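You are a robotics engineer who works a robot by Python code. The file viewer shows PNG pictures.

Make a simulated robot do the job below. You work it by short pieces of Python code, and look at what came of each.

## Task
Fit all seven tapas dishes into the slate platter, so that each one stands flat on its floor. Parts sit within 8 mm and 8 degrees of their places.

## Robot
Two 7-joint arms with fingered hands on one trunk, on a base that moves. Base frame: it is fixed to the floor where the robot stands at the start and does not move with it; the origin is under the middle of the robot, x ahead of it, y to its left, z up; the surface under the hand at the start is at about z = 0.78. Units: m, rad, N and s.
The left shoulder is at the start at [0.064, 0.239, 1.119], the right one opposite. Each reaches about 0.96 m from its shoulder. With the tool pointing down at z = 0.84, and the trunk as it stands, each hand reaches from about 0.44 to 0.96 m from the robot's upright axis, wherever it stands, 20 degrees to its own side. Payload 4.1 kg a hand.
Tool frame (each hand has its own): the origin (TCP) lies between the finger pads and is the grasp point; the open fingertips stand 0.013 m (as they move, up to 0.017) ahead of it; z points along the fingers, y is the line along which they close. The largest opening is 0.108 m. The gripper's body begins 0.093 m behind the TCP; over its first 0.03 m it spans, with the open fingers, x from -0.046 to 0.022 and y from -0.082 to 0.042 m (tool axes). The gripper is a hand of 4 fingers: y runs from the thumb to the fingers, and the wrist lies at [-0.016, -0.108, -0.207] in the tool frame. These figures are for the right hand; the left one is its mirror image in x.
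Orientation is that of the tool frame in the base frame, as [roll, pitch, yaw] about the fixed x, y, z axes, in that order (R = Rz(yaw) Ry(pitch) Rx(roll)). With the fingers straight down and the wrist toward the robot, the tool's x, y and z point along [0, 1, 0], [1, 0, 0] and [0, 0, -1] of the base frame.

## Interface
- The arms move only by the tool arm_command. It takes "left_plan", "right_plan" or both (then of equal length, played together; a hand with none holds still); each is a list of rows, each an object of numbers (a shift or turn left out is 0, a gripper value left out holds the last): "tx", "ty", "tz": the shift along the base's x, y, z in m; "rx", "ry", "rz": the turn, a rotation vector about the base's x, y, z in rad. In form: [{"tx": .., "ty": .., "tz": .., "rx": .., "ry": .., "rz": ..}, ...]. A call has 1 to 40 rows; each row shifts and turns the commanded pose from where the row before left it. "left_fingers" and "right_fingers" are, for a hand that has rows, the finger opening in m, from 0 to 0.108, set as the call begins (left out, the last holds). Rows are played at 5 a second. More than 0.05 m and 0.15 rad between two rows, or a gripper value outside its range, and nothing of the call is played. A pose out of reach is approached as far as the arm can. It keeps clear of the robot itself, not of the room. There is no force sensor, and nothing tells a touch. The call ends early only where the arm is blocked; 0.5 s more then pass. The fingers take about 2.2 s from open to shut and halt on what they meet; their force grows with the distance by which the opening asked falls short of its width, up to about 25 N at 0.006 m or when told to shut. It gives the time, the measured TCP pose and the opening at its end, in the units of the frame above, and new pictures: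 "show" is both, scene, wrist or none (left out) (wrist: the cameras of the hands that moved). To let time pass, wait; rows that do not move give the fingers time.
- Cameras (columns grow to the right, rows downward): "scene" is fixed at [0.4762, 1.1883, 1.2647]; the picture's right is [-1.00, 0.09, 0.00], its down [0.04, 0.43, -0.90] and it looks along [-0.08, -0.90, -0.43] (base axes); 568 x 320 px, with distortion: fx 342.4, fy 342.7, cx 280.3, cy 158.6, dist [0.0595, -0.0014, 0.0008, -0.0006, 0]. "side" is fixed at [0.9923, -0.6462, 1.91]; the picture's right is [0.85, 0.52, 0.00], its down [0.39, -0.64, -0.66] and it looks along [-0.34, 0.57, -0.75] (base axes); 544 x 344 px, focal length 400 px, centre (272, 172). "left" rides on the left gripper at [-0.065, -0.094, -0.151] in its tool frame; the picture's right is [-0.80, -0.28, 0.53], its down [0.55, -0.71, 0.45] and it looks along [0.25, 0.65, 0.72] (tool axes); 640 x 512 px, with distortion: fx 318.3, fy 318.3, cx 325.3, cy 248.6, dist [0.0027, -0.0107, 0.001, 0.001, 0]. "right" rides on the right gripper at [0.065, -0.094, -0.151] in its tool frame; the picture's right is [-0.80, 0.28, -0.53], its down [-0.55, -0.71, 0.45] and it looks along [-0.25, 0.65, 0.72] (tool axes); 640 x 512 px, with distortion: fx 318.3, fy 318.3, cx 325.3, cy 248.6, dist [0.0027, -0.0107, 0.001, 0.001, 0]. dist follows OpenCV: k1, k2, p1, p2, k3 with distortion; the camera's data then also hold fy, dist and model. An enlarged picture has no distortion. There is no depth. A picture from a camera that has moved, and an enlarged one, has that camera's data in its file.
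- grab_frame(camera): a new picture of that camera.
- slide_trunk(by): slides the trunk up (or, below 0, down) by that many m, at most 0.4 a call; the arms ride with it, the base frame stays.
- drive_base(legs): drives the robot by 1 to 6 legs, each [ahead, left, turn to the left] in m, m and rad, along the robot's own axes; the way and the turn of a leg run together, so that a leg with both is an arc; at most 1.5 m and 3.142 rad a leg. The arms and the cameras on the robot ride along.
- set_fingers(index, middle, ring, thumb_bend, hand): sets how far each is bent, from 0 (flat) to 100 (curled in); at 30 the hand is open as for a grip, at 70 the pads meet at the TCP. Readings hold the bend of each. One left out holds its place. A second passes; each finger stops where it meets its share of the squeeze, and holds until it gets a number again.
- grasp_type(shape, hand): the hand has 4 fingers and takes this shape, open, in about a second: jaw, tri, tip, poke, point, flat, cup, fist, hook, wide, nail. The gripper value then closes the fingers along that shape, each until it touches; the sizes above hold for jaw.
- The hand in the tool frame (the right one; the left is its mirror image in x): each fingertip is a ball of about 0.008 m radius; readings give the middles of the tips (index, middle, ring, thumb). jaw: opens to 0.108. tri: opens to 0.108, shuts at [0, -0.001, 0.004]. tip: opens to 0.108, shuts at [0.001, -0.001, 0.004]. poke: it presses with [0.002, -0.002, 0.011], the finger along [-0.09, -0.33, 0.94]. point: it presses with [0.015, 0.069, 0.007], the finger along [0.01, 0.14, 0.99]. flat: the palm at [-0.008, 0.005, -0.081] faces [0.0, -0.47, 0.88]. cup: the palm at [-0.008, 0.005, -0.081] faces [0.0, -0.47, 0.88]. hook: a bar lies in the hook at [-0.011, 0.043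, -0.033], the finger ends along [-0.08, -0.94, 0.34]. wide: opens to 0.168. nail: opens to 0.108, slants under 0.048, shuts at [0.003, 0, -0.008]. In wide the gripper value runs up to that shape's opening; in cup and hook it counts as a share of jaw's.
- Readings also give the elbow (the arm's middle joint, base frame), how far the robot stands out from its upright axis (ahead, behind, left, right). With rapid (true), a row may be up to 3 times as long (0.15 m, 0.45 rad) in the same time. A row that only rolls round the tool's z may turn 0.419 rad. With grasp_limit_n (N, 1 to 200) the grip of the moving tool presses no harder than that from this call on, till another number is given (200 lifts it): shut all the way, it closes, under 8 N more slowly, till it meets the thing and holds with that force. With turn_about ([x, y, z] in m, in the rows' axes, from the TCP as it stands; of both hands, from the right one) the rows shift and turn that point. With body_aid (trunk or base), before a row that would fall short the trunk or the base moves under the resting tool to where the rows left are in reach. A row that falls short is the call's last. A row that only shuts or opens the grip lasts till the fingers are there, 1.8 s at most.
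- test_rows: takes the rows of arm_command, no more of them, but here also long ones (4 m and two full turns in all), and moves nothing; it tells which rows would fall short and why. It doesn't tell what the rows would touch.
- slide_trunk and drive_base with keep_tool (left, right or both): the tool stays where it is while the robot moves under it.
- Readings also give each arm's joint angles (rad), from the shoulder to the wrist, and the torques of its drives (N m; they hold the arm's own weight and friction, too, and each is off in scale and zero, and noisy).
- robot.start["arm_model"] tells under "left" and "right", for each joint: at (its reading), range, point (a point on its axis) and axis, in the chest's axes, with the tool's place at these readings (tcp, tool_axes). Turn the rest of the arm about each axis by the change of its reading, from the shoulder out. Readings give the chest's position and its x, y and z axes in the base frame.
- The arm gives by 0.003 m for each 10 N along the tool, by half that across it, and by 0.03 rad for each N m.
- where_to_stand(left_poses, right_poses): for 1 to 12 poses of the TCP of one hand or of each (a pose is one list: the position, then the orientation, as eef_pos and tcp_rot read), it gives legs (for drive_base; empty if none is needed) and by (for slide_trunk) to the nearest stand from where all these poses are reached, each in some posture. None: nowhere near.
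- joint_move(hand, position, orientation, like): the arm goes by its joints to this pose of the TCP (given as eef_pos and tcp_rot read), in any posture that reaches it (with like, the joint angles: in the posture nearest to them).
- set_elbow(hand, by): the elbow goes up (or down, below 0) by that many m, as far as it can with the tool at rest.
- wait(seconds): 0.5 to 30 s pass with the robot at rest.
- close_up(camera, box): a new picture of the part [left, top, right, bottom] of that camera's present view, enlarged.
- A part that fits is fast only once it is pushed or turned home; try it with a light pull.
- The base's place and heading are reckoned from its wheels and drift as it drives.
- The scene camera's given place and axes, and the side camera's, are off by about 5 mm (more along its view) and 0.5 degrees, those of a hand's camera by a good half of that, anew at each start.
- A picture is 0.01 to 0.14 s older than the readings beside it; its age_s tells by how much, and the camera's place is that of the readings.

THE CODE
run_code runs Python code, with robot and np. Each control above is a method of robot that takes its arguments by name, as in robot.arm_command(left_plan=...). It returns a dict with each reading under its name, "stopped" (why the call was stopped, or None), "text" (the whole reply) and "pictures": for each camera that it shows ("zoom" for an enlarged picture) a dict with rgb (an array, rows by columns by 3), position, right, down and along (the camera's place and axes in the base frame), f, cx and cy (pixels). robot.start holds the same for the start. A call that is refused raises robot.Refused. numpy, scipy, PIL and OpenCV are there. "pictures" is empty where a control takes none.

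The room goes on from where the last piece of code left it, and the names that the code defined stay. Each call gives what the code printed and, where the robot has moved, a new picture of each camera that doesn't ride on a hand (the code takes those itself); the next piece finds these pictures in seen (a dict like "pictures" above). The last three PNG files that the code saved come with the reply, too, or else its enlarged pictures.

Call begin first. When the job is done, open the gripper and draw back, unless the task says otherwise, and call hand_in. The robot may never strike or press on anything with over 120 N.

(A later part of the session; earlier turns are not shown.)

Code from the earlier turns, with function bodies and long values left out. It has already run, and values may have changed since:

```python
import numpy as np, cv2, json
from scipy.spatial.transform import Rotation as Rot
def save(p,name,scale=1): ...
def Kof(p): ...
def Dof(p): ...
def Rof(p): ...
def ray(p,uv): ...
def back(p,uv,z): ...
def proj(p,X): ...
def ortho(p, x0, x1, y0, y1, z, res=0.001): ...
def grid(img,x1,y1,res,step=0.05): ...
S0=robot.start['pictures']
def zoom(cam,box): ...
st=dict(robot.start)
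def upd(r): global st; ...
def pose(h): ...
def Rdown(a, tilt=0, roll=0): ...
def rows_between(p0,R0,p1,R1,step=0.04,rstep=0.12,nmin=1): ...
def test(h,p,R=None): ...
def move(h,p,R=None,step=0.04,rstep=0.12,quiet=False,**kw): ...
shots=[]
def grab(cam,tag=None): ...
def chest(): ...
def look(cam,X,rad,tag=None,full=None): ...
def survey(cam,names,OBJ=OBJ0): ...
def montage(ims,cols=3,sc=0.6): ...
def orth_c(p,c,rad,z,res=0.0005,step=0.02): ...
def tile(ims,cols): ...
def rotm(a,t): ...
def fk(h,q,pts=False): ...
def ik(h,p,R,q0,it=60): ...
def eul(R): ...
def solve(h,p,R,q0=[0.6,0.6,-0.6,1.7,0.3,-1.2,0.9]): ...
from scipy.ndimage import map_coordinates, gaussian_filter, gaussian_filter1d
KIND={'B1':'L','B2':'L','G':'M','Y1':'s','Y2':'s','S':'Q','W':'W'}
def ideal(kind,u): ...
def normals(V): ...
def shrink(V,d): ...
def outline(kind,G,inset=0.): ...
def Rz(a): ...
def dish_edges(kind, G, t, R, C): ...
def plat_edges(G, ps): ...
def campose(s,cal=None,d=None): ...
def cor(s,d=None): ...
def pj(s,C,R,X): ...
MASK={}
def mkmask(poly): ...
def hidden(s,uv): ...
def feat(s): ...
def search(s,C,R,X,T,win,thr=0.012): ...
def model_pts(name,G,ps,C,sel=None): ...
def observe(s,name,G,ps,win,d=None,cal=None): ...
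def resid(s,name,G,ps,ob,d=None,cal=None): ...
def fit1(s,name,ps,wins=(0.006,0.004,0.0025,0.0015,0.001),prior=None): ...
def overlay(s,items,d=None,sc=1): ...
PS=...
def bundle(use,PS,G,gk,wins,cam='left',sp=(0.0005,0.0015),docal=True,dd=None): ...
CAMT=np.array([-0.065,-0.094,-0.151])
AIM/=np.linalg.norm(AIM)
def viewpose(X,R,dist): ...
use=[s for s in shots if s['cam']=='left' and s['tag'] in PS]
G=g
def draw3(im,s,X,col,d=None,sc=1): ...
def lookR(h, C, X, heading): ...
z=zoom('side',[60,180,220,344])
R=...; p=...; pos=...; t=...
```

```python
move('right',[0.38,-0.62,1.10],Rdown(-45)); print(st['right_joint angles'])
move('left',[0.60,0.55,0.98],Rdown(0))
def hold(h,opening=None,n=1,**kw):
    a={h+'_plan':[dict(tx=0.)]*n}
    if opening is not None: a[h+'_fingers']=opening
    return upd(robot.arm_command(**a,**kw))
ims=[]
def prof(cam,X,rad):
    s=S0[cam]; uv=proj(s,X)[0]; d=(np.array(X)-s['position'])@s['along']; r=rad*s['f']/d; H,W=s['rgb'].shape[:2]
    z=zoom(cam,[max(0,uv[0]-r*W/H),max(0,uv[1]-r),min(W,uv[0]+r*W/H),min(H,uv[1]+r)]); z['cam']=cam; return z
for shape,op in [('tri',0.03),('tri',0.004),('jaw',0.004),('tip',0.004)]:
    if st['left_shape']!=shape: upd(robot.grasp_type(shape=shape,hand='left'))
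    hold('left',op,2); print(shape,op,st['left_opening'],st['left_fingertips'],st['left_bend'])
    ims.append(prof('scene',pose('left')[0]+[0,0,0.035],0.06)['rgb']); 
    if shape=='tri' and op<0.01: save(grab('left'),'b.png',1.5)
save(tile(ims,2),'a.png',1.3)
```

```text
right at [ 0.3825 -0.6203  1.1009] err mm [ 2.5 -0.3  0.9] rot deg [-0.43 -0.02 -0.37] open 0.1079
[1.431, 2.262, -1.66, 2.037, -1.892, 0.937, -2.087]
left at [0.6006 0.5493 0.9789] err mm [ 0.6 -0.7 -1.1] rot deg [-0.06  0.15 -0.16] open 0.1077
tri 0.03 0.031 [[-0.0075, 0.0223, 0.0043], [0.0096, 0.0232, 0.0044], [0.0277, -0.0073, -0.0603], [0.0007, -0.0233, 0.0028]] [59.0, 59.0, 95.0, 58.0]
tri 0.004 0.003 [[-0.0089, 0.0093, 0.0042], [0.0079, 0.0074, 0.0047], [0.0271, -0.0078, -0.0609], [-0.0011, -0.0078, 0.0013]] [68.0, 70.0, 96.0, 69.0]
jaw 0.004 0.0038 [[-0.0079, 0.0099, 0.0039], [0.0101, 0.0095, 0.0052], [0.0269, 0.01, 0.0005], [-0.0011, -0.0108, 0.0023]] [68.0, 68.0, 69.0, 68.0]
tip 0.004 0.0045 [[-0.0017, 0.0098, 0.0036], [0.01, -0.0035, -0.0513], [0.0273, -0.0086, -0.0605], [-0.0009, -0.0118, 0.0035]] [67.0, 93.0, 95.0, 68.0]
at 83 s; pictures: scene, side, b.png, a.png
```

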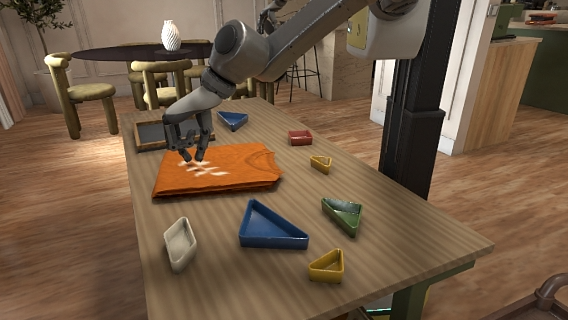

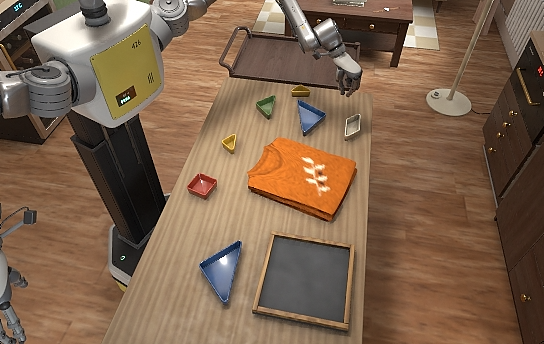

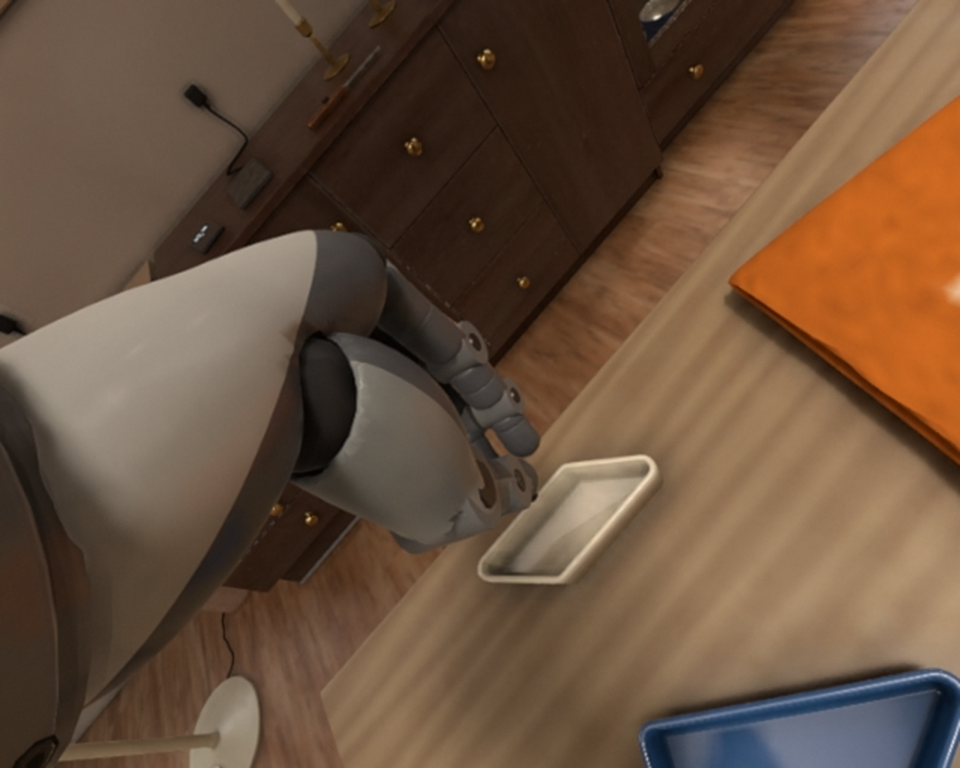

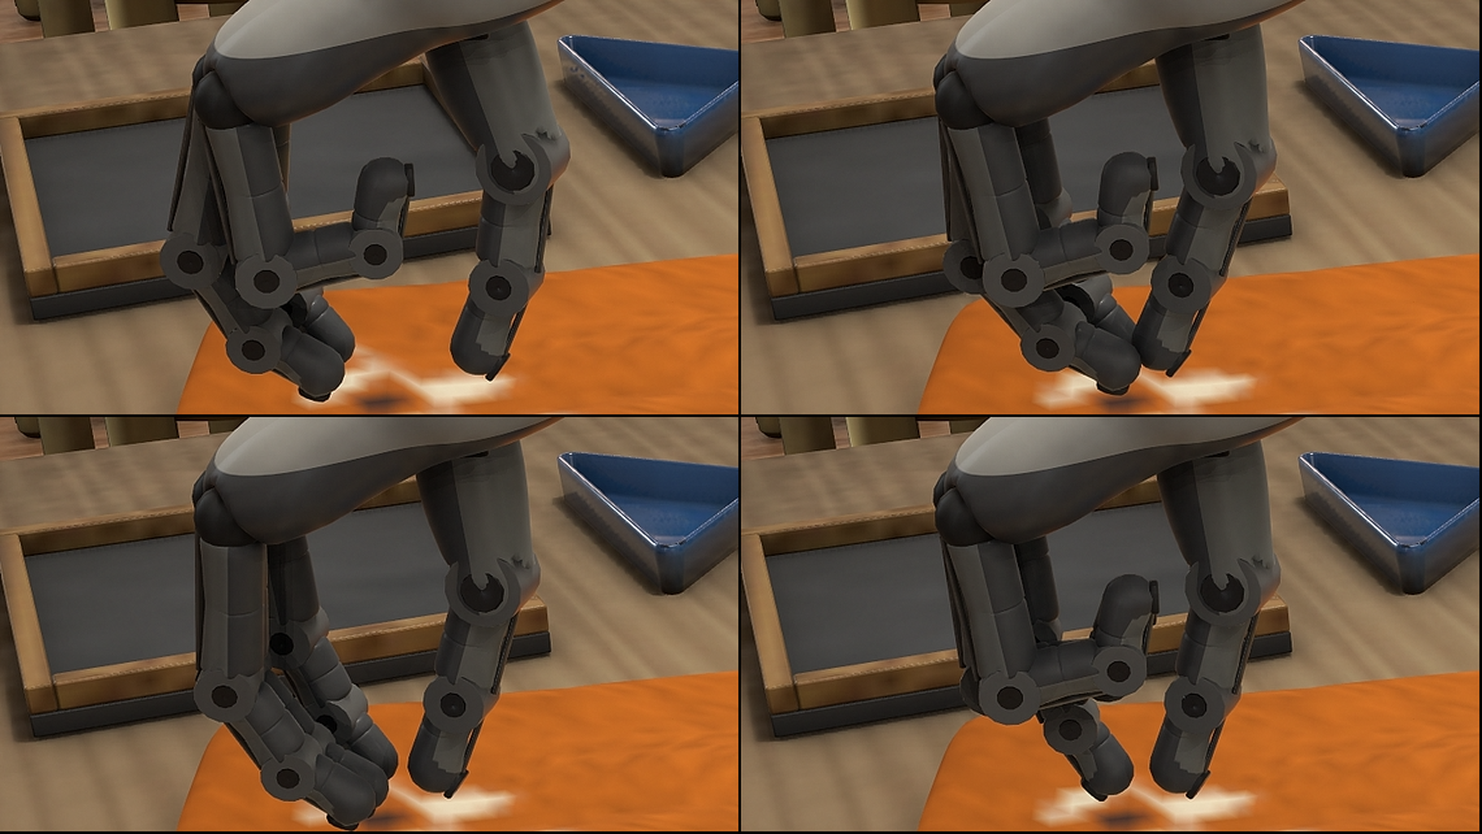

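```python
upd(robot.grasp_type(shape='tri',hand='left')); hold('left',0.03,1)
MASK['pinch']=mkmask([(0,225),(110,180),(210,150),(245,160),(265,178),(318,212),(340,250),(362,290),(360,335),(330,362),(290,378),(265,372),(195,335),(60,470),(50,512),(0,512)])
move('left',[0.60,0.30,1.03],Rdown(0))
r=upd(robot.drive_base(legs=[[0.072,-0.24,0]])); print(st['robot x, y, heading'],st['left_eef_pos'],st['chest position'])
CURMASK='pinch'
def shot(name,ps=None,cam='left',z=None,rad=None,full=None):
    ps=PS[name] if ps is None else ps
    rad=rad or {'P':0.185,'L':0.125,'M':0.095,'s':0.068,'Q':0.068,'W':0.1}[KIND.get(name,'P')]
    s=look(cam,[ps[0],ps[1],z if z is not None else (ps[3] if len(ps)>3 else 0.81)],rad,name,full); s['mask']=CURMASK; return s
move('left',[0.70,-0.02,1.04],Rdown(-10))
s=shot('P'); ps,k,md=fit1(s,'P',PS['P'],wins=(0.012,0.008,0.004,0.002,0.001)); print(ps,ps-PS['P'],k,md)
save(overlay(s,[('P',ps)],sc=1.5),'a.png')
```

```text
left at [0.6002 0.3003 1.0309] err mm [0.2 0.3 0.9] rot deg [-0.06  0.15 -0.27] open 0.0292
[0.0718, -0.2362, -0.005] [0.6745, 0.0587, 1.0303] [0.0769, -0.2394, 1.276]
left at [ 0.702  -0.0185  1.0419] err mm [2.  1.5 1.9] rot deg [ 0.29 -0.02  0.04] open 0.0292
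[ 0.79651419 -0.10963608  0.33855917] [ 0.00347032 -0.0020062   0.00044667] 89 0.15745192909820271
at 92 s; pictures: scene, side, a.png
```

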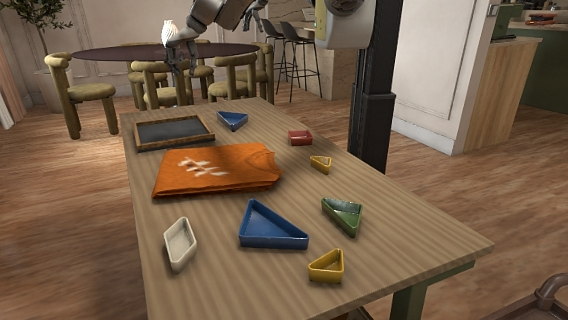

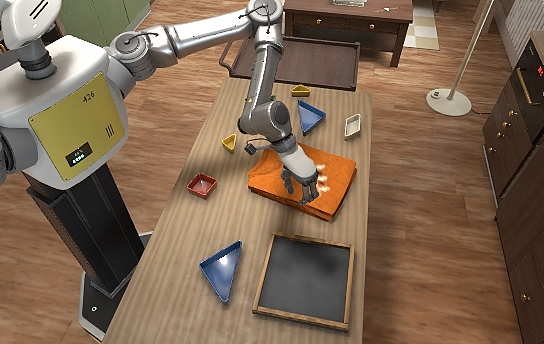

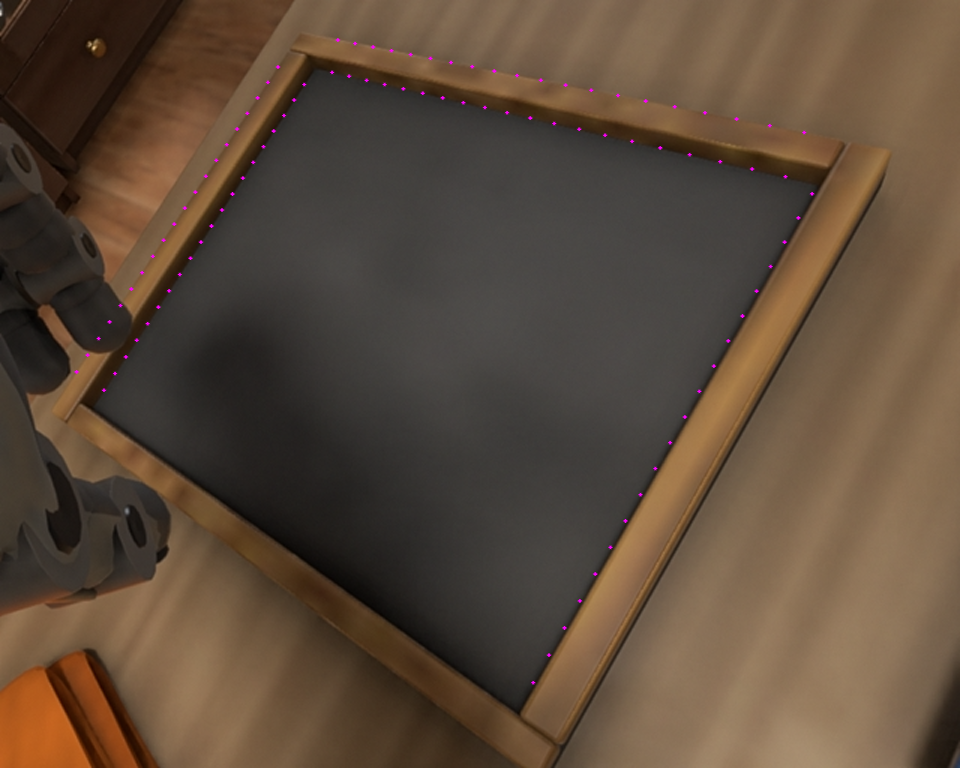

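```python
PS['P']=ps.copy(); n0=len(shots)-1
def plat_edges(G,ps,C):
    X=[];T=[];N=[];K=[]; L=G['Lp']/2; s=np.linspace(-0.88,0.88,20); re=G['re']
    for k in range(4):
        R=Rz(ps[2]+k*np.pi/2); Lk=L+(G['dL'] if k%2 else -G['dL'])/2
        for kind,(d,z,sg) in enumerate([(Lk+re,G['zt']-re,-1),(Lk,G['zf'],0),(Lk+G['w']-re,G['zt']-re,1)]):
            x=np.c_[np.full(20,d),s*L,np.full(20,z)]@R.T+[ps[0],ps[1],0]
            m=np.cross(x-C,R[:,1]); m/=np.linalg.norm(m,axis=1)[:,None]; m*=np.sign(m@R[:,0])[:,None]
            X.append(x+sg*re*m); T.append(np.tile(R[:,1],(20,1))); N.append(np.tile(R[:,0],(20,1))); K+= [kind]*20
    return np.vstack(X),np.vstack(T),np.vstack(N),np.array(K)
def model_pts(name,G,ps,C,sel=None):
    if name=='P':
        X,T,N,K=plat_edges(G,ps,C); v=X-C; c=(v*N).sum(1)/np.linalg.norm(v,axis=1)
        if sel is None: sel=np.where(((K==0)&(c<-0.02))|((K==1)&(c>0.05))|((K==2)&(c>0.1)))[0]
        return X[sel],T[sel],sel
    t,R=ps2T(ps,G)
    X,T,m,c=dish_edges(KIND[name],G,t,R,C)
    if sel is None:
        io=np.where(c>-0.02)[0]; ii=np.where(c<0.0)[0]; sel=(np.r_[io,ii],np.r_[np.ones(len(io)),-np.ones(len(ii))])
    i,sg=sel
    return X[i]+m[i]*sg[:,None]*G['r'],T[i],sel
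def ps2T(ps,G_=None):
    G_=G_ or G
    if len(ps)==3: return np.array([ps[0],ps[1],G_['zr']]),Rz(ps[2])
    if len(ps)==4: return np.array([ps[0],ps[1],ps[3]]),Rz(ps[2])
    return np.array([ps[0],ps[1],ps[3]]),Rz(ps[2])@cv2.Rodrigues(np.array([ps[4],ps[5],0.]))[0]
G['re']=0.002
Pc=np.array([ps[0],ps[1],0.8])
for C,hd in [(Pc+[0,0,0.40],-10),(Pc+[-0.02,0.02,0.33],-55),(Pc+[-0.06,-0.17,0.36],10),(Pc+[0.0,0.2,0.33],-60),(Pc+[-0.25,0.0,0.30],0)]:
    pos,R=lookR('left',C,Pc,hd); t=test('left',pos,R)
    if not t.startswith('every'): print(t[:150]); continue
    move('left',pos,R); shot('P')
useP=shots[n0:]
cal,g,ps,dd=bundle(useP,PS,G,['Lp','dL','w','zt','zf','re'],(0.003,0.002,0.0012),sp=(0.0004,0.001),docal=False)
print(ps)
G=g; PS.update(ps)
save(montage([overlay(s,[(s['tag'],PS[s['tag']])],d) for s,d in zip(useP,dd)],3,0.9),'a.png')
```

```text
left at [ 0.8525 -0.0545  1.0276] err mm [-0.6 -0.6 -0.5] rot deg [-0.24  0.03 -0.09] open 0.0293
left at [ 0.8655 -0.1011  0.9618] err mm [-0.7 -0.8 -1.7] rot deg [0.11 0.14 0.08] open 0.0293
left at [ 0.7909 -0.1427  1.0413] err mm [ 1.8 -1.4 -0.5] rot deg [ 0.07 -0.2   0.08] open 0.0293
left at [ 0.8733 -0.0064  0.9896] err mm [-1.9  1.5  1.1] rot deg [-0.17 -0.13 -0.13] open 0.0293
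left at [ 0.692  -0.0451  0.9974] err mm [ 0.  -0.1 -0. ] rot deg [-0.05  0.19  0.03] open 0.0293
0.003 med 0.216 560
0.002 med 0.175 588
0.0012 med 0.159 580
cal mm [-2.47  0.9   3.4 ] deg [ 0.077 -0.029 -0.037] sd [0. 0. 0.] [0. 0. 0.]
{'Lp': (np.float64(240.87), np.float64(0.45)), 'dL': (np.float64(-0.14), np.float64(0.12)), 'w': (np.float64(14.87), np.float64(0.32)), 'zt': (np.float64(813.63), np.float64(1.27)), 'zf': (np.float64(796.79), np.float64(0.65)), 're': (np.float64(8.4), np.float64(1.87))}
pose dev rms mm [0.12 0.35 0.3 ] deg [0.05  0.026 0.023]
{'P': array([ 0.79531931, -0.10805551,  0.3374781 ])}
at 105 s; pictures: scene, side, a.png
```

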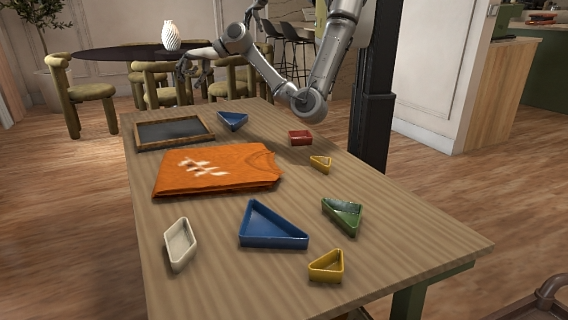

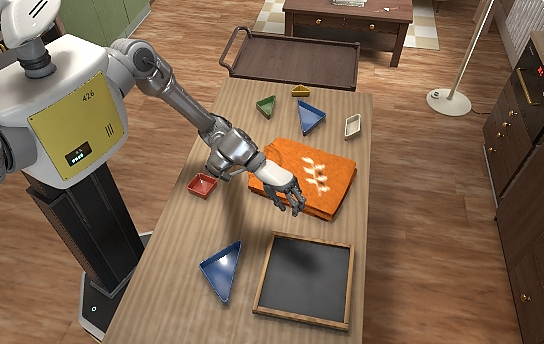

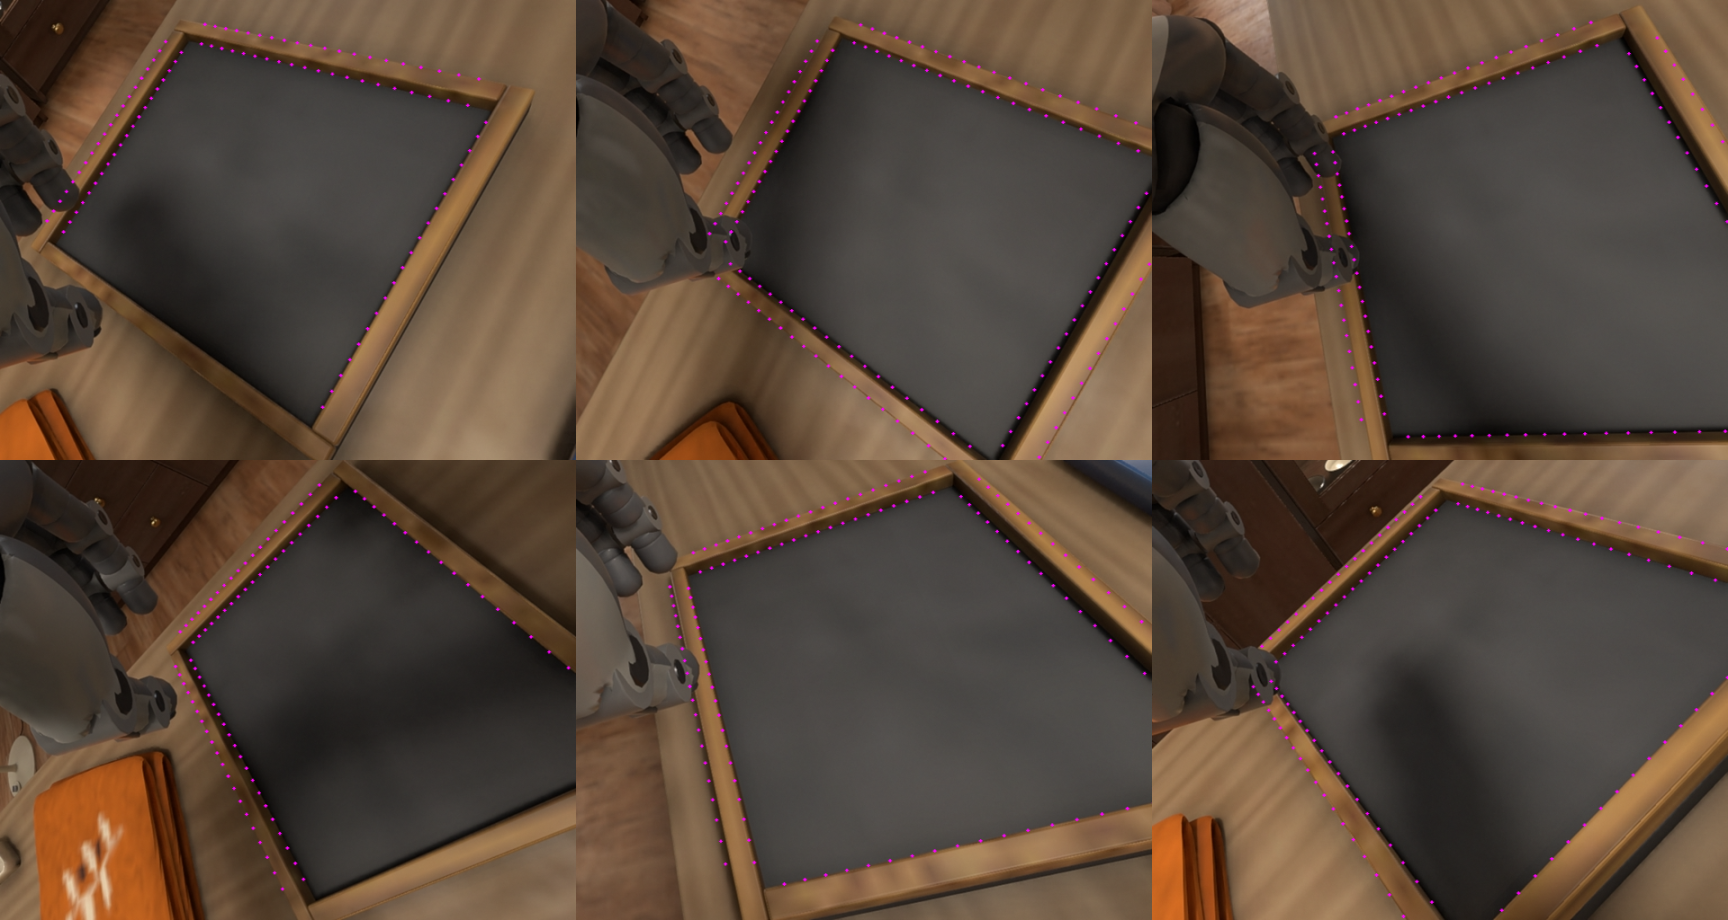

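```python
G.update(re=0.002,zt=0.809,w=0.014,Lp=0.2414,zf=0.796,dL=0)
def P2W(a,b,z=0.,ps=None):
    ps=PS['P'] if ps is None else ps
    return Rz(ps[2])@np.array([a,b,z])+[ps[0],ps[1],0]
p=grab('left'); ims=[]
for a,b in [(-0.12,0.12),(-0.12,-0.11),(0.12,-0.12)]:
    s=look('left',P2W(a,b,0.80),0.03,'x',p); ims.append(s['rgb'])
ims.append(prof('scene',P2W(0.12,0.12,0.8),0.03)['rgb']); ims.append(prof('scene',P2W(-0.12,0.12,0.8),0.03)['rgb'])
save(tile(ims,3),'a.png')
import matplotlib; matplotlib.use('Agg'); import matplotlib.pyplot as plt
fig,ax=plt.subplots(4,1,figsize=(12,12))
for k in range(4):
    for si,s in enumerate(useP):
        C,R=campose(s,None,dd[si]); d=np.arange(0.105,0.145,0.0002); acc=[]
        Rk=Rz(PS['P'][2]+k*np.pi/2)
        for t in np.linspace(-0.06,0.06,25):
            X=np.c_[d,np.full(len(d),t),np.full(len(d),0.796)]@Rk.T+[PS['P'][0],PS['P'][1],0]; uv=pj(s,C,R,X)
            if uv.min()<0 or uv[:,0].max()>639 or uv[:,1].max()>511 or hidden(s,uv).any(): continue
            im=s['rgb'].astype(float); acc.append(map_coordinates((im[...,0]-im[...,2])/(im[...,0]+im[...,2]+4),[uv[:,1],uv[:,0]],order=1))
        cc=(C-[PS['P'][0],PS['P'][1],0.796])@Rk
        if acc: ax[k].plot(d*1000,np.mean(acc,0),label='%d slope %.2f'%(si,(0.121-cc[0])/cc[2]))
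    ax[k].legend(); ax[k].grid(); ax[k].set_xticks(range(105,146,2))
plt.tight_layout(); plt.savefig('b.png',dpi=90)
```

```text
Traceback (most recent call last):
  File "code25", line 8, in <module>
    s=look('left',P2W(a,b,0.80),0.03,'x',p); ims.append(s['rgb'])
  File "code5", line 9, in look
    z=zoom(cam,box); z['cam']=cam; z['tag']=tag
  File "code3", line 5, in zoom
    return robot.close_up(camera=cam,box=[int(b) for b in box])['pictures']['zoom']
           ~~~~~~~~~~~~~~^^^^^^^^^^^^^^^^^^^^^^^^^^^^^^^^^^^^^^
Refused: 646 is not a number from 0 to 640
at 105 s; pictures: 203_zoom.png
```

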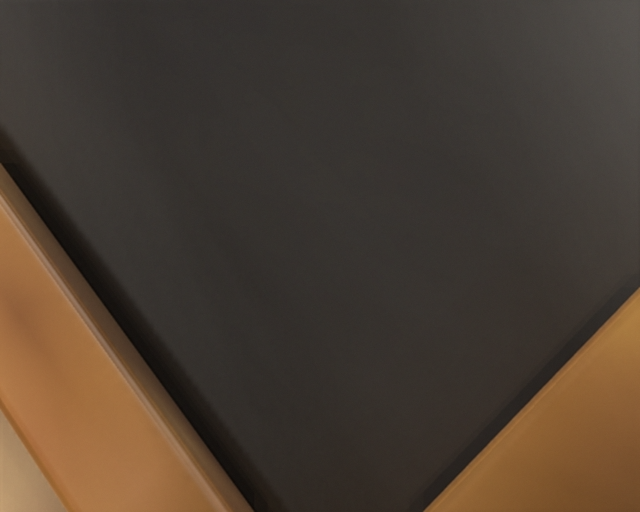

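```python
ims=[]
for a,b in [(-0.12,0.12),(0.12,-0.12),(0.0,-0.12)]:
    s=look('left',P2W(a,b,0.80),0.04,'x',p); ims.append(s['rgb'])
ims.append(prof('scene',P2W(0.12,0.12,0.8),0.03)['rgb']); ims.append(prof('scene',P2W(-0.12,0.12,0.8),0.03)['rgb'])
save(tile(ims,3),'a.png')
try:
    import matplotlib; matplotlib.use('Agg'); import matplotlib.pyplot as plt
except Exception as e: print(e)
rows=[]
for k in range(4):
    for si,s in enumerate(useP):
        C,R=campose(s,None,dd[si]); d=np.arange(0.105,0.145,0.00005); acc=[]
        Rk=Rz(PS['P'][2]+k*np.pi/2)
        for t in np.linspace(-0.06,0.06,25):
            X=np.c_[d,np.full(len(d),t),np.full(len(d),0.796)]@Rk.T+[PS['P'][0],PS['P'][1],0]; uv=pj(s,C,R,X)
            if uv.min()<0 or uv[:,0].max()>639 or uv[:,1].max()>511 or hidden(s,uv).any(): continue
            acc.append(cv2.remap(s['rgb'],uv[None,:,0].astype(np.float32),uv[None,:,1].astype(np.float32),cv2.INTER_CUBIC)[0])
        cc=(C-[PS['P'][0],PS['P'][1],0.796])@Rk
        if acc:
            im=np.tile((255*(np.mean(acc,0)/255)**0.7).astype(np.uint8)[None],(30,1,1)); sl=(0.121-cc[0])/cc[2]
            cv2.putText(im,'side %d slope %.2f'%(k,sl),(5,20),0,0.5,(255,255,255),1)
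            for x in range(0,800,40): cv2.line(im,(x,0),(x,10 if x%200==100 else 4),(0,255,0),1)
            cv2.line(im,(300,0),(300,14),(255,0,0),1)
            rows.append((sl,im))
rows.sort(key=lambda x:x[0]); save(np.vstack([r[1] for r in rows]),'b.png',1.5)
```

```text
No module named 'matplotlib'
at 105 s; pictures: a.png, b.png
```

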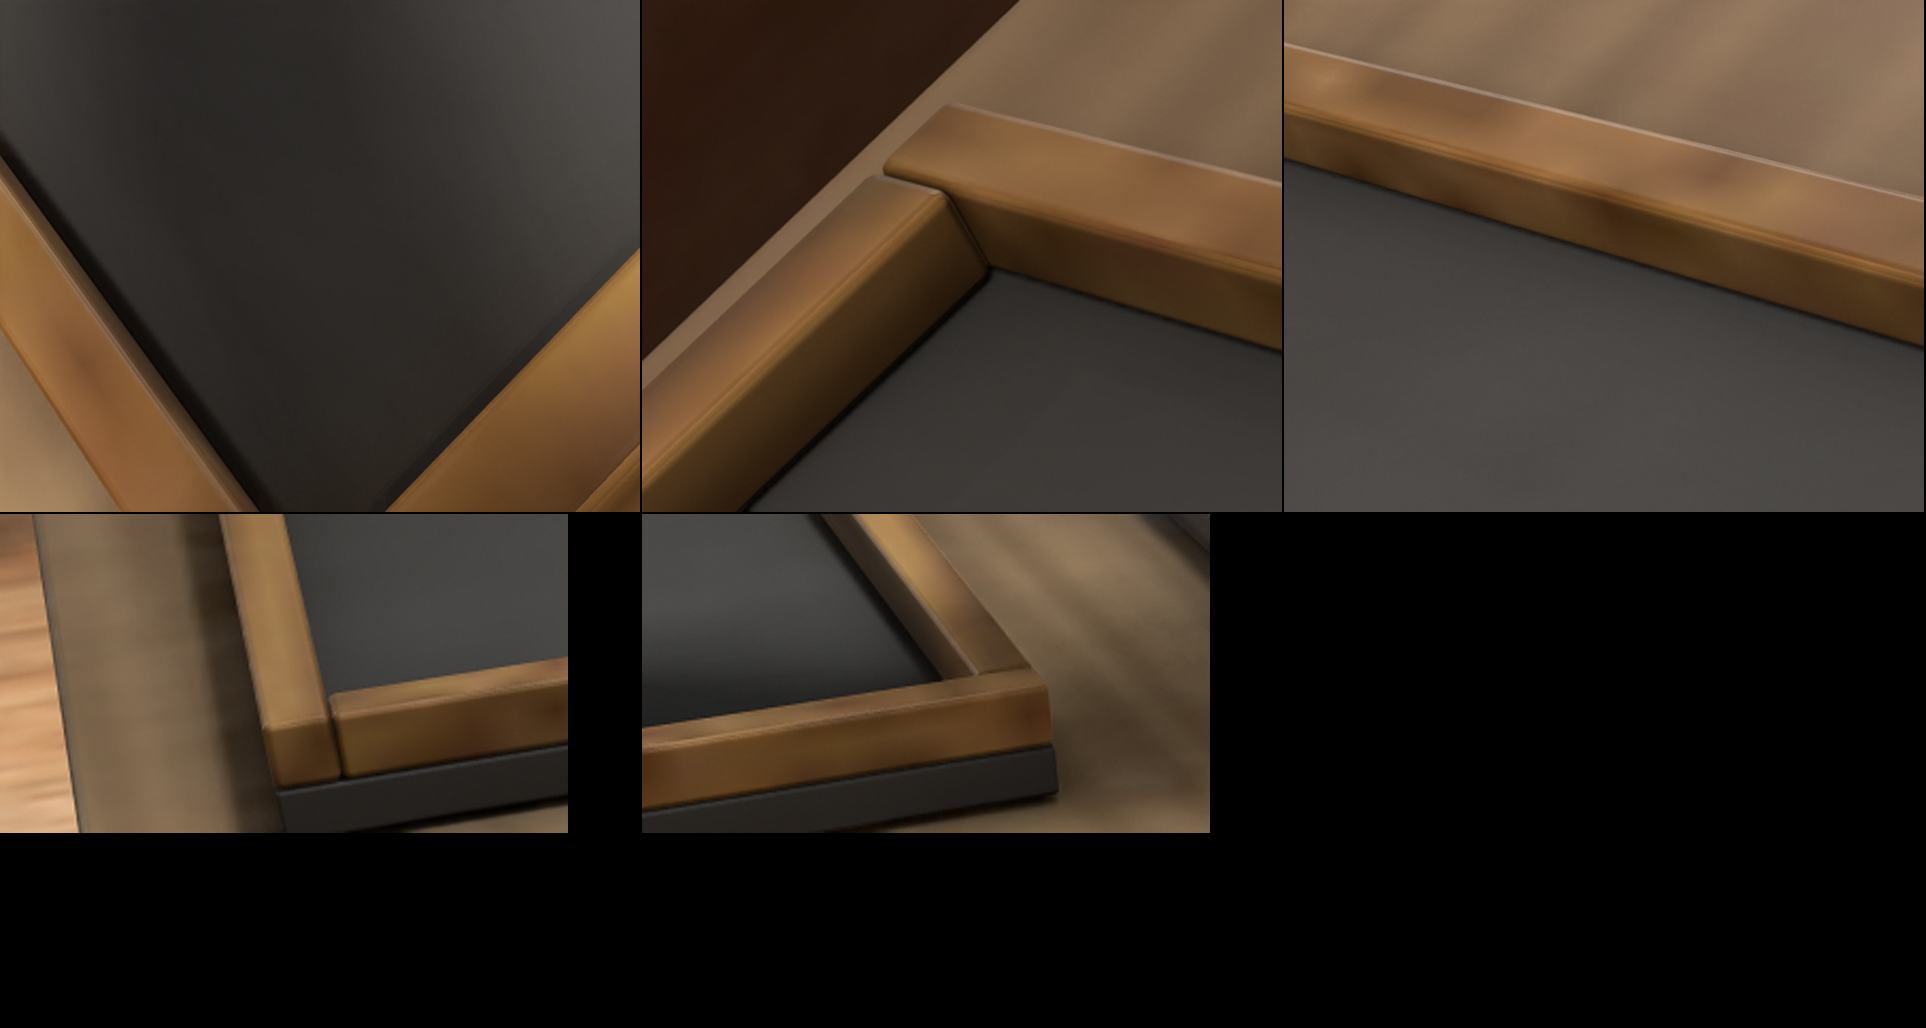

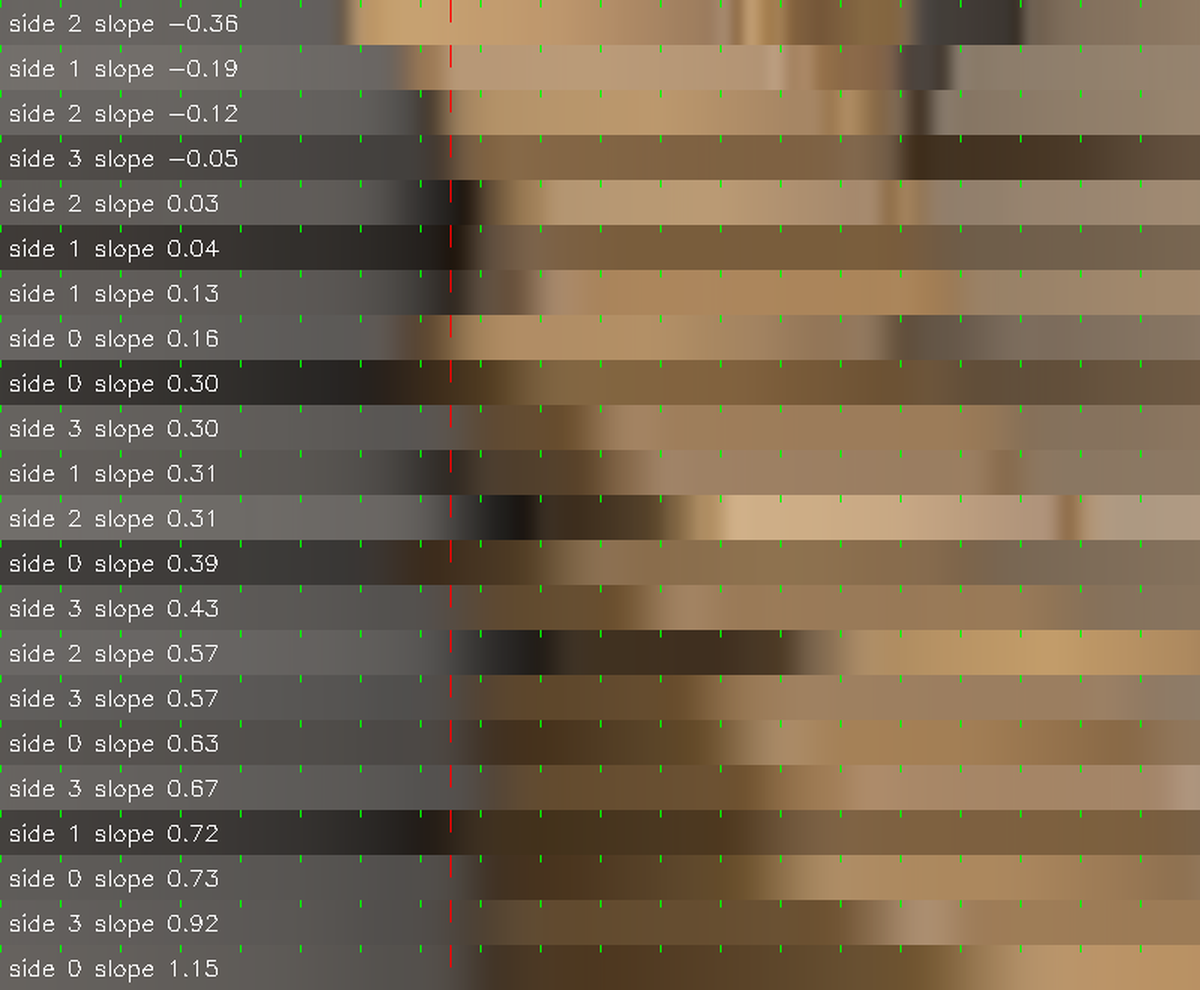

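```python
def feat(s,mode='d'):
    key='_F'+mode
    if key not in s:
        im=gaussian_filter(s['rgb'].astype(np.float32),(0.7,0.7,0))
        if mode=='p':
            f=(im[...,0]-im[...,2])/(im[...,0]+im[...,2]+25)*2; l=np.log(im+12)
            s[key]=np.dstack([f,0*f,0*f]).astype(np.float32)
        else:
            l=np.log(im+12); s[key]=np.dstack([l.mean(2)*0.7,(l[...,0]-l[...,2])*1.3,(l[...,1]-(l[...,0]+l[...,2])/2)*2.0]).astype(np.float32)
    return s[key]
def search(s,C,R,X,T,win,thr=0.012,mode='d'):
    uv=pj(s,C,R,X); t=pj(s,C,R,X+T*1e-3)-uv; t/=np.linalg.norm(t,axis=1)[:,None]; n=np.c_[t[:,1],-t[:,0]]
    ppm=s['f']/((X-C)@R[2]); wpx=max(2.5,float(np.median(ppm))*win)
    o=np.arange(-np.ceil(wpx)-2,np.ceil(wpx)+2.01,0.5); Fm=feat(s,mode); H,W=Fm.shape[:2]; prof=0
    for k in(-2,0,2):
        Q=uv[:,None]+n[:,None]*o[None,:,None]+t[:,None]*k
        prof=prof+cv2.remap(Fm,Q[...,0].astype(np.float32),Q[...,1].astype(np.float32),cv2.INTER_LINEAR,borderMode=cv2.BORDER_REPLICATE)/3
    g=np.linalg.norm(gaussian_filter1d(prof,1.2,axis=1,order=1),axis=2)*2
    gw=g*np.exp(-0.5*(o/wpx)**2)[None]
    pk=np.zeros_like(g,bool); pk[:,1:-1]=(g[:,1:-1]>=g[:,:-2])&(g[:,1:-1]>g[:,2:]); pk[:,np.abs(o)>wpx]=False
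    j=np.argmax(gw*pk,1); i=np.arange(len(j)); j2=np.clip(j,1,len(o)-2)
    a,b,c=g[i,j2-1],g[i,j2],g[i,j2+1]; off=o[j2]+0.25*(a-c)/np.minimum(a-2*b+c,-1e-9)
    e=uv+n*off[:,None]
    ok=pk[i,j]&(b>thr)&(uv[:,0]>wpx)&(uv[:,0]<W-wpx)&(uv[:,1]>wpx)&(uv[:,1]<H-wpx)&~hidden(s,uv)
    return e,n,ppm,ok
def observe(s,name,G,ps,win,d=None,cal=None):
    C,R=campose(s,cal,d); X,T,sel=model_pts(name,G,ps,C)
    e,n,ppm,ok=search(s,C,R,X,T,win,mode='p' if name=='P' else 'd')
    if 'occ' in s:
        uv=np.clip(pj(s,C,R,X),0,np.array(s['rgb'].shape[1::-1])-1).astype(int)
        for nm,m in s['occ'].items():
            if nm!=name: ok&=m[uv[:,1],uv[:,0]]==0
    sel=sel[ok] if name=='P' else (sel[0][ok],sel[1][ok])
    return dict(sel=sel,e=e[ok],n=n[ok],ppm=ppm[ok])
G.update(re=0.0015,zt=0.809,w=0.014,Lp=0.243,zf=0.795,dL=0)
cal,g,ps,dd=bundle(useP,PS,G,['Lp','dL','w','zt','zf'],(0.003,0.002,0.0012),sp=(0.0004,0.001),docal=False); print(ps)
old=[s for s in use if s['tag']=='P']
c2,g2,ps2,dd2=bundle(old,{'P':np.array([0.79304,-0.10763,0.33811])},G,['Lp','dL','w','zt','zf'],(0.003,0.002,0.0012),sp=(0.0004,0.001),docal=False); print(ps2)
G=g; PS.update(ps)
for s in useP: print(fit1(s,'P',PS['P'],wins=(0.003,0.0015)))
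```

```text
0.003 med 0.205 594
0.002 med 0.186 613
0.0012 med 0.187 614
cal mm [-2.47  0.9   3.4 ] deg [ 0.077 -0.029 -0.037] sd [0. 0. 0.] [0. 0. 0.]
{'Lp': (np.float64(240.0), np.float64(0.38)), 'dL': (np.float64(-0.19), np.float64(0.09)), 'w': (np.float64(14.54), np.float64(0.18)), 'zt': (np.float64(810.82), np.float64(0.63)), 'zf': (np.float64(797.78), np.float64(0.61))}
pose dev rms mm [0.33 0.4  0.26] deg [0.059 0.053 0.018]
{'P': array([ 0.79391099, -0.10851139,  0.33768899])}
0.003 med 0.187 796
0.002 med 0.159 805
0.0012 med 0.144 805
cal mm [-2.47  0.9   3.4 ] deg [ 0.077 -0.029 -0.037] sd [0. 0. 0.] [0. 0. 0.]
{'Lp': (np.float64(241.0), np.float64(0.35)), 'dL': (np.float64(-0.41), np.float64(0.1)), 'w': (np.float64(13.38), np.float64(0.21)), 'zt': (np.float64(809.64), np.float64(0.47)), 'zf': (np.float64(795.63), np.float64(0.55))}
pose dev rms mm [0.34 0.19 0.1 ] deg [0.036 0.048 0.015]
{'P': array([ 0.79339964, -0.10750034,  0.338325  ])}
(array([ 0.7951815 , -0.10966871,  0.33847846]), 89, 0.2729102871184346)
(array([ 0.79346876, -0.10985772,  0.33459239]), 121, 0.1897766847814226)
(array([ 0.79257705, -0.10784305,  0.33847488]), 88, 0.25704128461842135)
(array([ 0.795361  , -0.10866585,  0.33642542]), 94, 0.25735831194576486)
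(array([ 0.79314881, -0.10710254,  0.33853959]), 104, 0.13874535625586243)
(array([ 0.79505433, -0.10813862,  0.34293623]), 118, 0.26828265368725723)
at 105 s; pictures: none, as the robot has not moved
```

```python
def plat_edges(G,ps,C):
    X=[];T=[];N=[];K=[]; L=G['Lp']/2; n=40; s=np.linspace(-0.93,0.93,n); re=G['re']
    for k in range(4):
        R=Rz(ps[2]+k*np.pi/2); Lk=L+(G['dL'] if k%2 else -G['dL'])/2
        for kind,(d,z,sg) in enumerate([(Lk+re,G['zt']-re,-1),(Lk+re,G['zf']+re,-1),(Lk+G['w']-re,G['zt']-re,1)]):
            x=np.c_[np.full(n,d),s*L,np.full(n,z)]@R.T+[ps[0],ps[1],(ps[3] if len(ps)>3 else 0)]
            m=np.cross(x-C,R[:,1]); m/=np.linalg.norm(m,axis=1)[:,None]; m*=np.sign(m@R[:,0])[:,None]
            X.append(x+sg*re*m); T.append(np.tile(R[:,1],(n,1))); N.append(np.tile(R[:,0],(n,1))); K+= [kind]*n
    return np.vstack(X),np.vstack(T),np.vstack(N),np.array(K)
_mp=model_pts
def model_pts(name,G,ps,C,sel=None):
    if name=='P':
        X,T,N,K=plat_edges(G,ps,C); v=X-C; c=(v*N).sum(1)/np.linalg.norm(v,axis=1)
        if sel is None: sel=np.where(((K==0)&(c<-0.03))|((K==1)&(c>0.2)))[0]
        return X[sel],T[sel],sel
    return _mp(name,G,ps,C,sel)
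_feat=feat
def feat(s,mode='d'):
    if mode!='p': return _feat(s,mode)
    if '_Fl' not in s:
        im=gaussian_filter(s['rgb'].astype(np.float32),(0.7,0.7,0)); f=(im[...,0]-im[...,2])/60
        s['_Fl']=np.dstack([f,0*f,0*f]).astype(np.float32)
    return s['_Fl']
def pshots(rad=0.06,pts=None,cam='left'):
    p=grab(cam); out=[]
    for a,b in pts or [(a*0.12,b*0.12) for a,b in[(1,.5),(1,-.5),(-1,.5),(-1,-.5),(.5,1),(-.5,1),(.5,-1),(-.5,-1)]]:
        X=P2W(a,b,0.803); uv=proj(p,X); p['mask']=CURMASK
        if 15<uv[0,0]<625 and 15<uv[0,1]<497 and not hidden(p,uv)[0]:
            s=look(cam,X,rad,'P',p); s['mask']=CURMASK; out.append(s)
    return out
Pc=P2W(0,0,0.8); V=[]
for C,hd in [(P2W(-0.19,0.19,1.15),-25),(P2W(-0.19,-0.19,1.15),30),(P2W(0,0,1.17),-10),(P2W(0.0,0.2,1.15),-60)]:
    pos,R=lookR('left',C,Pc,hd); t=test('left',pos,R)
    if not t.startswith('every'): print(t[:150]); continue
    move('left',pos,R); V.append(pshots(0.045))
G.update(re=0.0015,zt=0.809,w=0.014,Lp=0.2425,zf=0.7945,dL=0); PS['P']=np.array([0.7945,-0.1085,0.338])
allv=sum(V,[])
cal,g,ps,dd=bundle(allv,PS,G,['Lp','dL','zt','zf'],(0.002,0.0015,0.001),sp=(0.0004,0.001),docal=False); print(ps)
G=g; PS.update(ps)
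for v in V: print(fit1(v,'P',PS['P'],wins=(0.002,0.001)))
save(montage([overlay(s,[('P',PS['P'])],d) for s,d in list(zip(allv,dd))[::2][:12]],4,0.7),'a.png')
```

```text
left at [0.7073 0.0049 1.0412] err mm [ 0.6 -0.7 -0.1] rot deg [ 0.15  0.26 -0.23] open 0.0293
left at [ 0.7202 -0.1904  1.0592] err mm [0.6 0.2 1.2] rot deg [ 0.25  0.07 -0.01] open 0.0293
left at [ 0.8508 -0.052   0.9991] err mm [0.3 0.8 1. ] rot deg [-0.2  -0.04 -0.03] open 0.0293
left at [ 0.8342 -0.005   1.0163] err mm [ 0.8 -0.3 -1.5] rot deg [-0.09 -0.14  0.34] open 0.0293
0.002 med 0.045 486
0.0015 med 0.047 494
0.001 med 0.047 499
cal mm [-2.47  0.9   3.4 ] deg [ 0.077 -0.029 -0.037] sd [0. 0. 0.] [0. 0. 0.]
{'Lp': (np.float64(241.79), np.float64(0.64)), 'dL': (np.float64(-0.03), np.float64(0.08)), 'zt': (np.float64(808.42), np.float64(1.3)), 'zf': (np.float64(794.14), np.float64(0.8))}
pose dev rms mm [0.45 0.19 0.48] deg [0.027 0.055 0.021]
{'P': array([ 0.79462021, -0.10841663,  0.33754816])}
(array([ 0.79416469, -0.10808877,  0.33716242]), 143, 0.06726138097854703)
(array([ 0.7956132 , -0.10899153,  0.33752669]), 154, 0.25281795319630734)
(array([ 0.7936103 , -0.10920944,  0.33768082]), 99, 0.05670824466222768)
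(array([ 0.79556754, -0.10868527,  0.33808907]), 101, 0.10793349228072635)
at 116 s; pictures: scene, side, a.png
```

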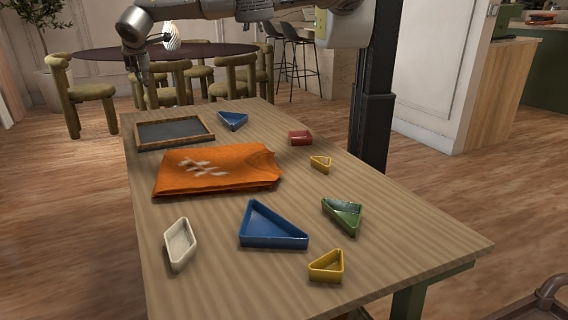

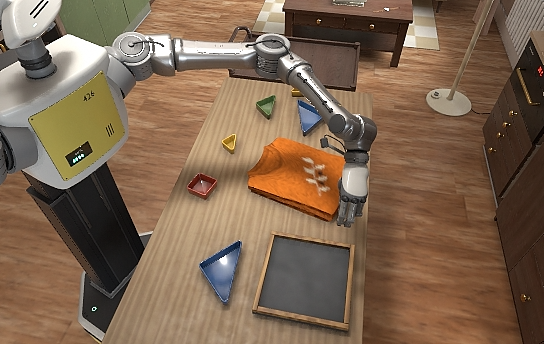

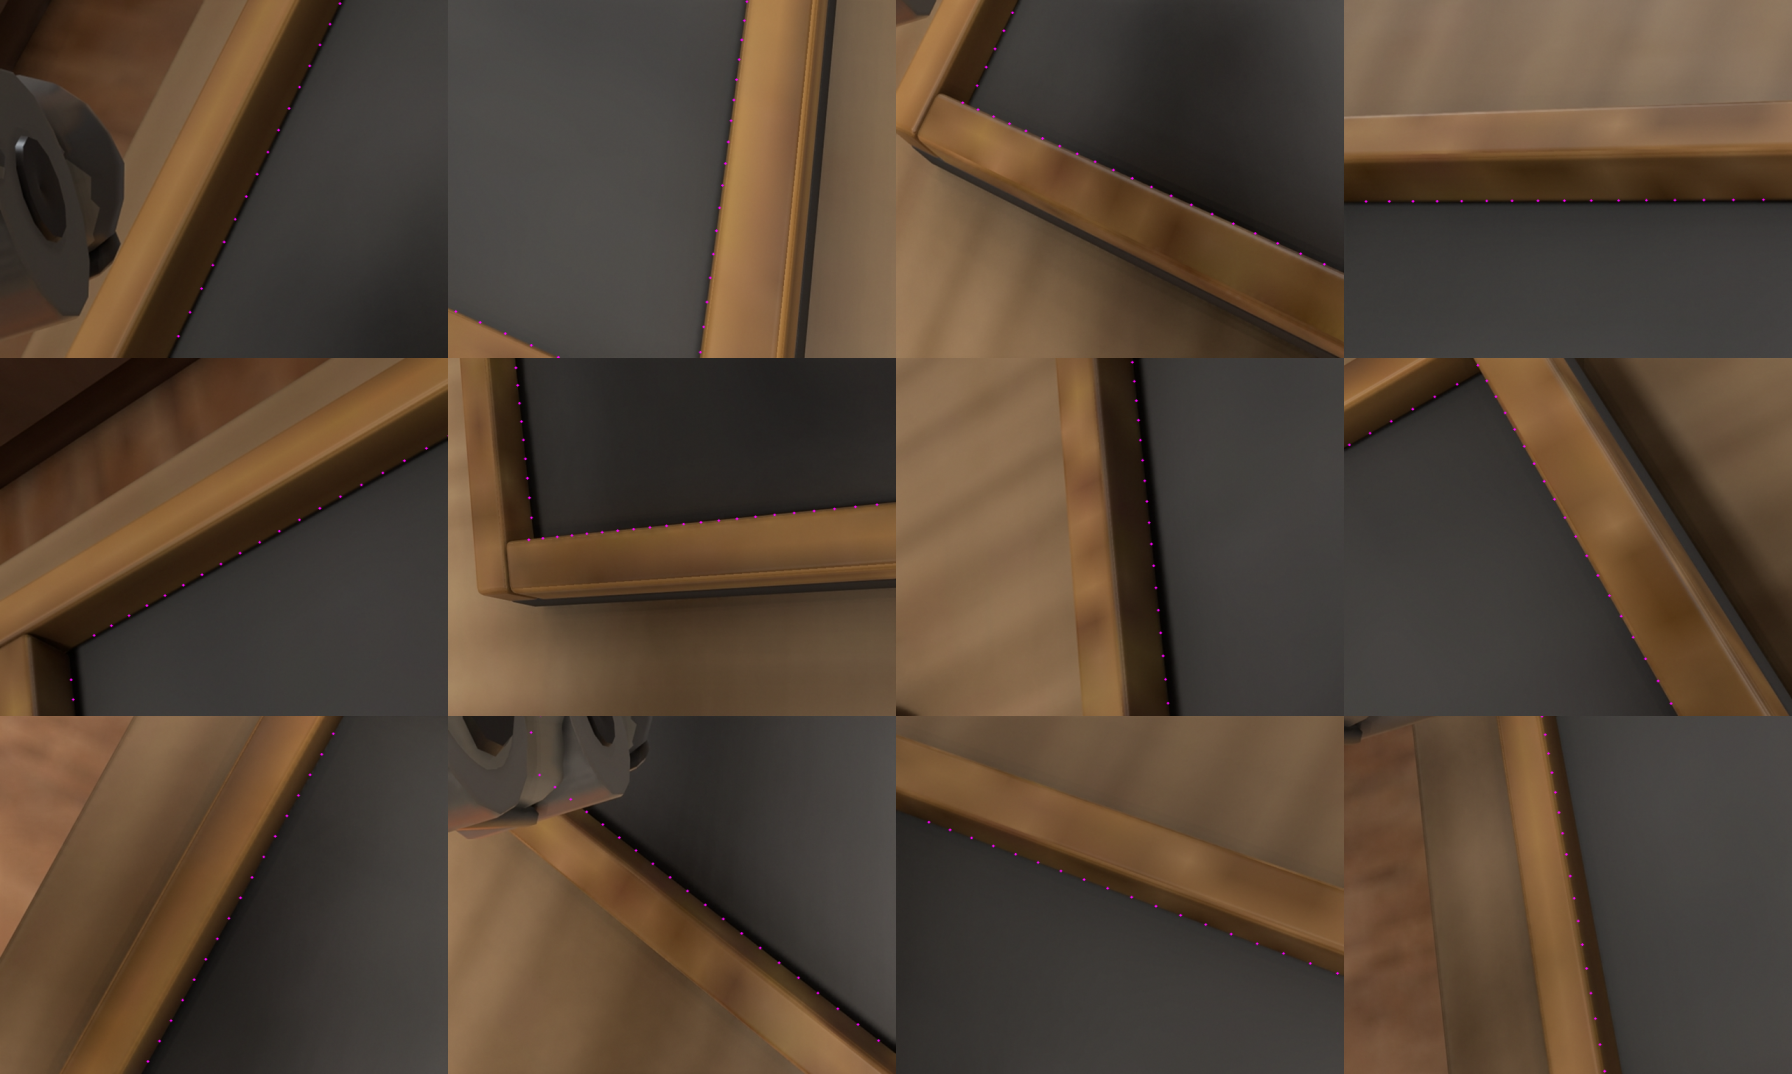

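```python
G.update(Lp=0.2419,dL=0.,zt=0.8084,zf=0.7942); G['H']=0.031
def fine(h,p,R,tol=0.0005,rtol=0.15,n=4,quiet=False):
    for i in range(n):
        p0,R0=pose(h); e=np.array(p)-p0; er=np.degrees(np.linalg.norm(Rot.from_matrix(R@R0.T).as_rotvec()))
        if np.linalg.norm(e)<tol and er<rtol: break
        r=move(h,p,R,step=0.01,rstep=0.05,quiet=True)
        if r.get('stopped'): break
    p1,R1=pose(h)
    if not quiet: print('fine',i,p1.round(4),'err mm',((p1-p)*1000).round(1),'rot',np.degrees(Rot.from_matrix(R1@R.T).as_rotvec()).round(2))
def wall(name,ps,i,along=0.):
    V=shrink(ideal(KIND[name],G['u']),G['g']+G['r']); N=normals(V); a=V[i]; b=V[(i+1)%len(V)]; T=(b-a)/np.linalg.norm(b-a)
    m=a+T*(-(a@T)+along)   # foot of the centroid on that wall
    t,R=ps2T(ps); n=R@np.r_[N[i],0]
    return t+R@np.r_[m,0],np.degrees(np.arctan2(n[1],n[0]))
w,hd=wall('B1',PS['B1'],0); print(w,hd)
pos=w+[0,0,0.13]; R=Rdown(hd); print(test('left',pos,R)[:200])
move('left',[0.62,-0.08,1.0],Rdown(10)); move('left',pos,R); print(st['left_joint angles'])
s=shot('B1'); ps,k,md=fit1(s,'B1',PS['B1'],wins=(0.008,0.004,0.002,0.001)); print(ps,ps-PS['B1'],k,md)
PS['B1']=ps; save(overlay(s,[('B1',ps)],sc=1.3),'a.png')
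```

```text
[ 0.59977484 -0.20359297  0.81210546] 21.70787397792366
every row is in reach
left fingertips at the last pose, as now bent (base frame): [[0.623, -0.204, 0.938], [0.615, -0.187, 0.938], [0.582, -0.181, 1.002], [0.576, -0.212, 0.939]]
left at [ 0.617  -0.0794  0.9981] err mm [-3.   0.6 -1.9] rot deg [-0.12  0.01 -0.02] open 0.0293
left at [ 0.5998 -0.2043  0.9426] err mm [ 0.  -0.7  0.5] rot deg [ 0.07 -0.01  0.25] open 0.0293
[1.206, 0.593, -1.564, 2.215, 0.639, -1.84, 2.258]
[ 0.5668518  -0.21785712  0.37766168] [ 0.00127302 -0.00065044 -0.0012122 ] 57 0.15085752249651369
at 120 s; pictures: scene, side, a.png
```

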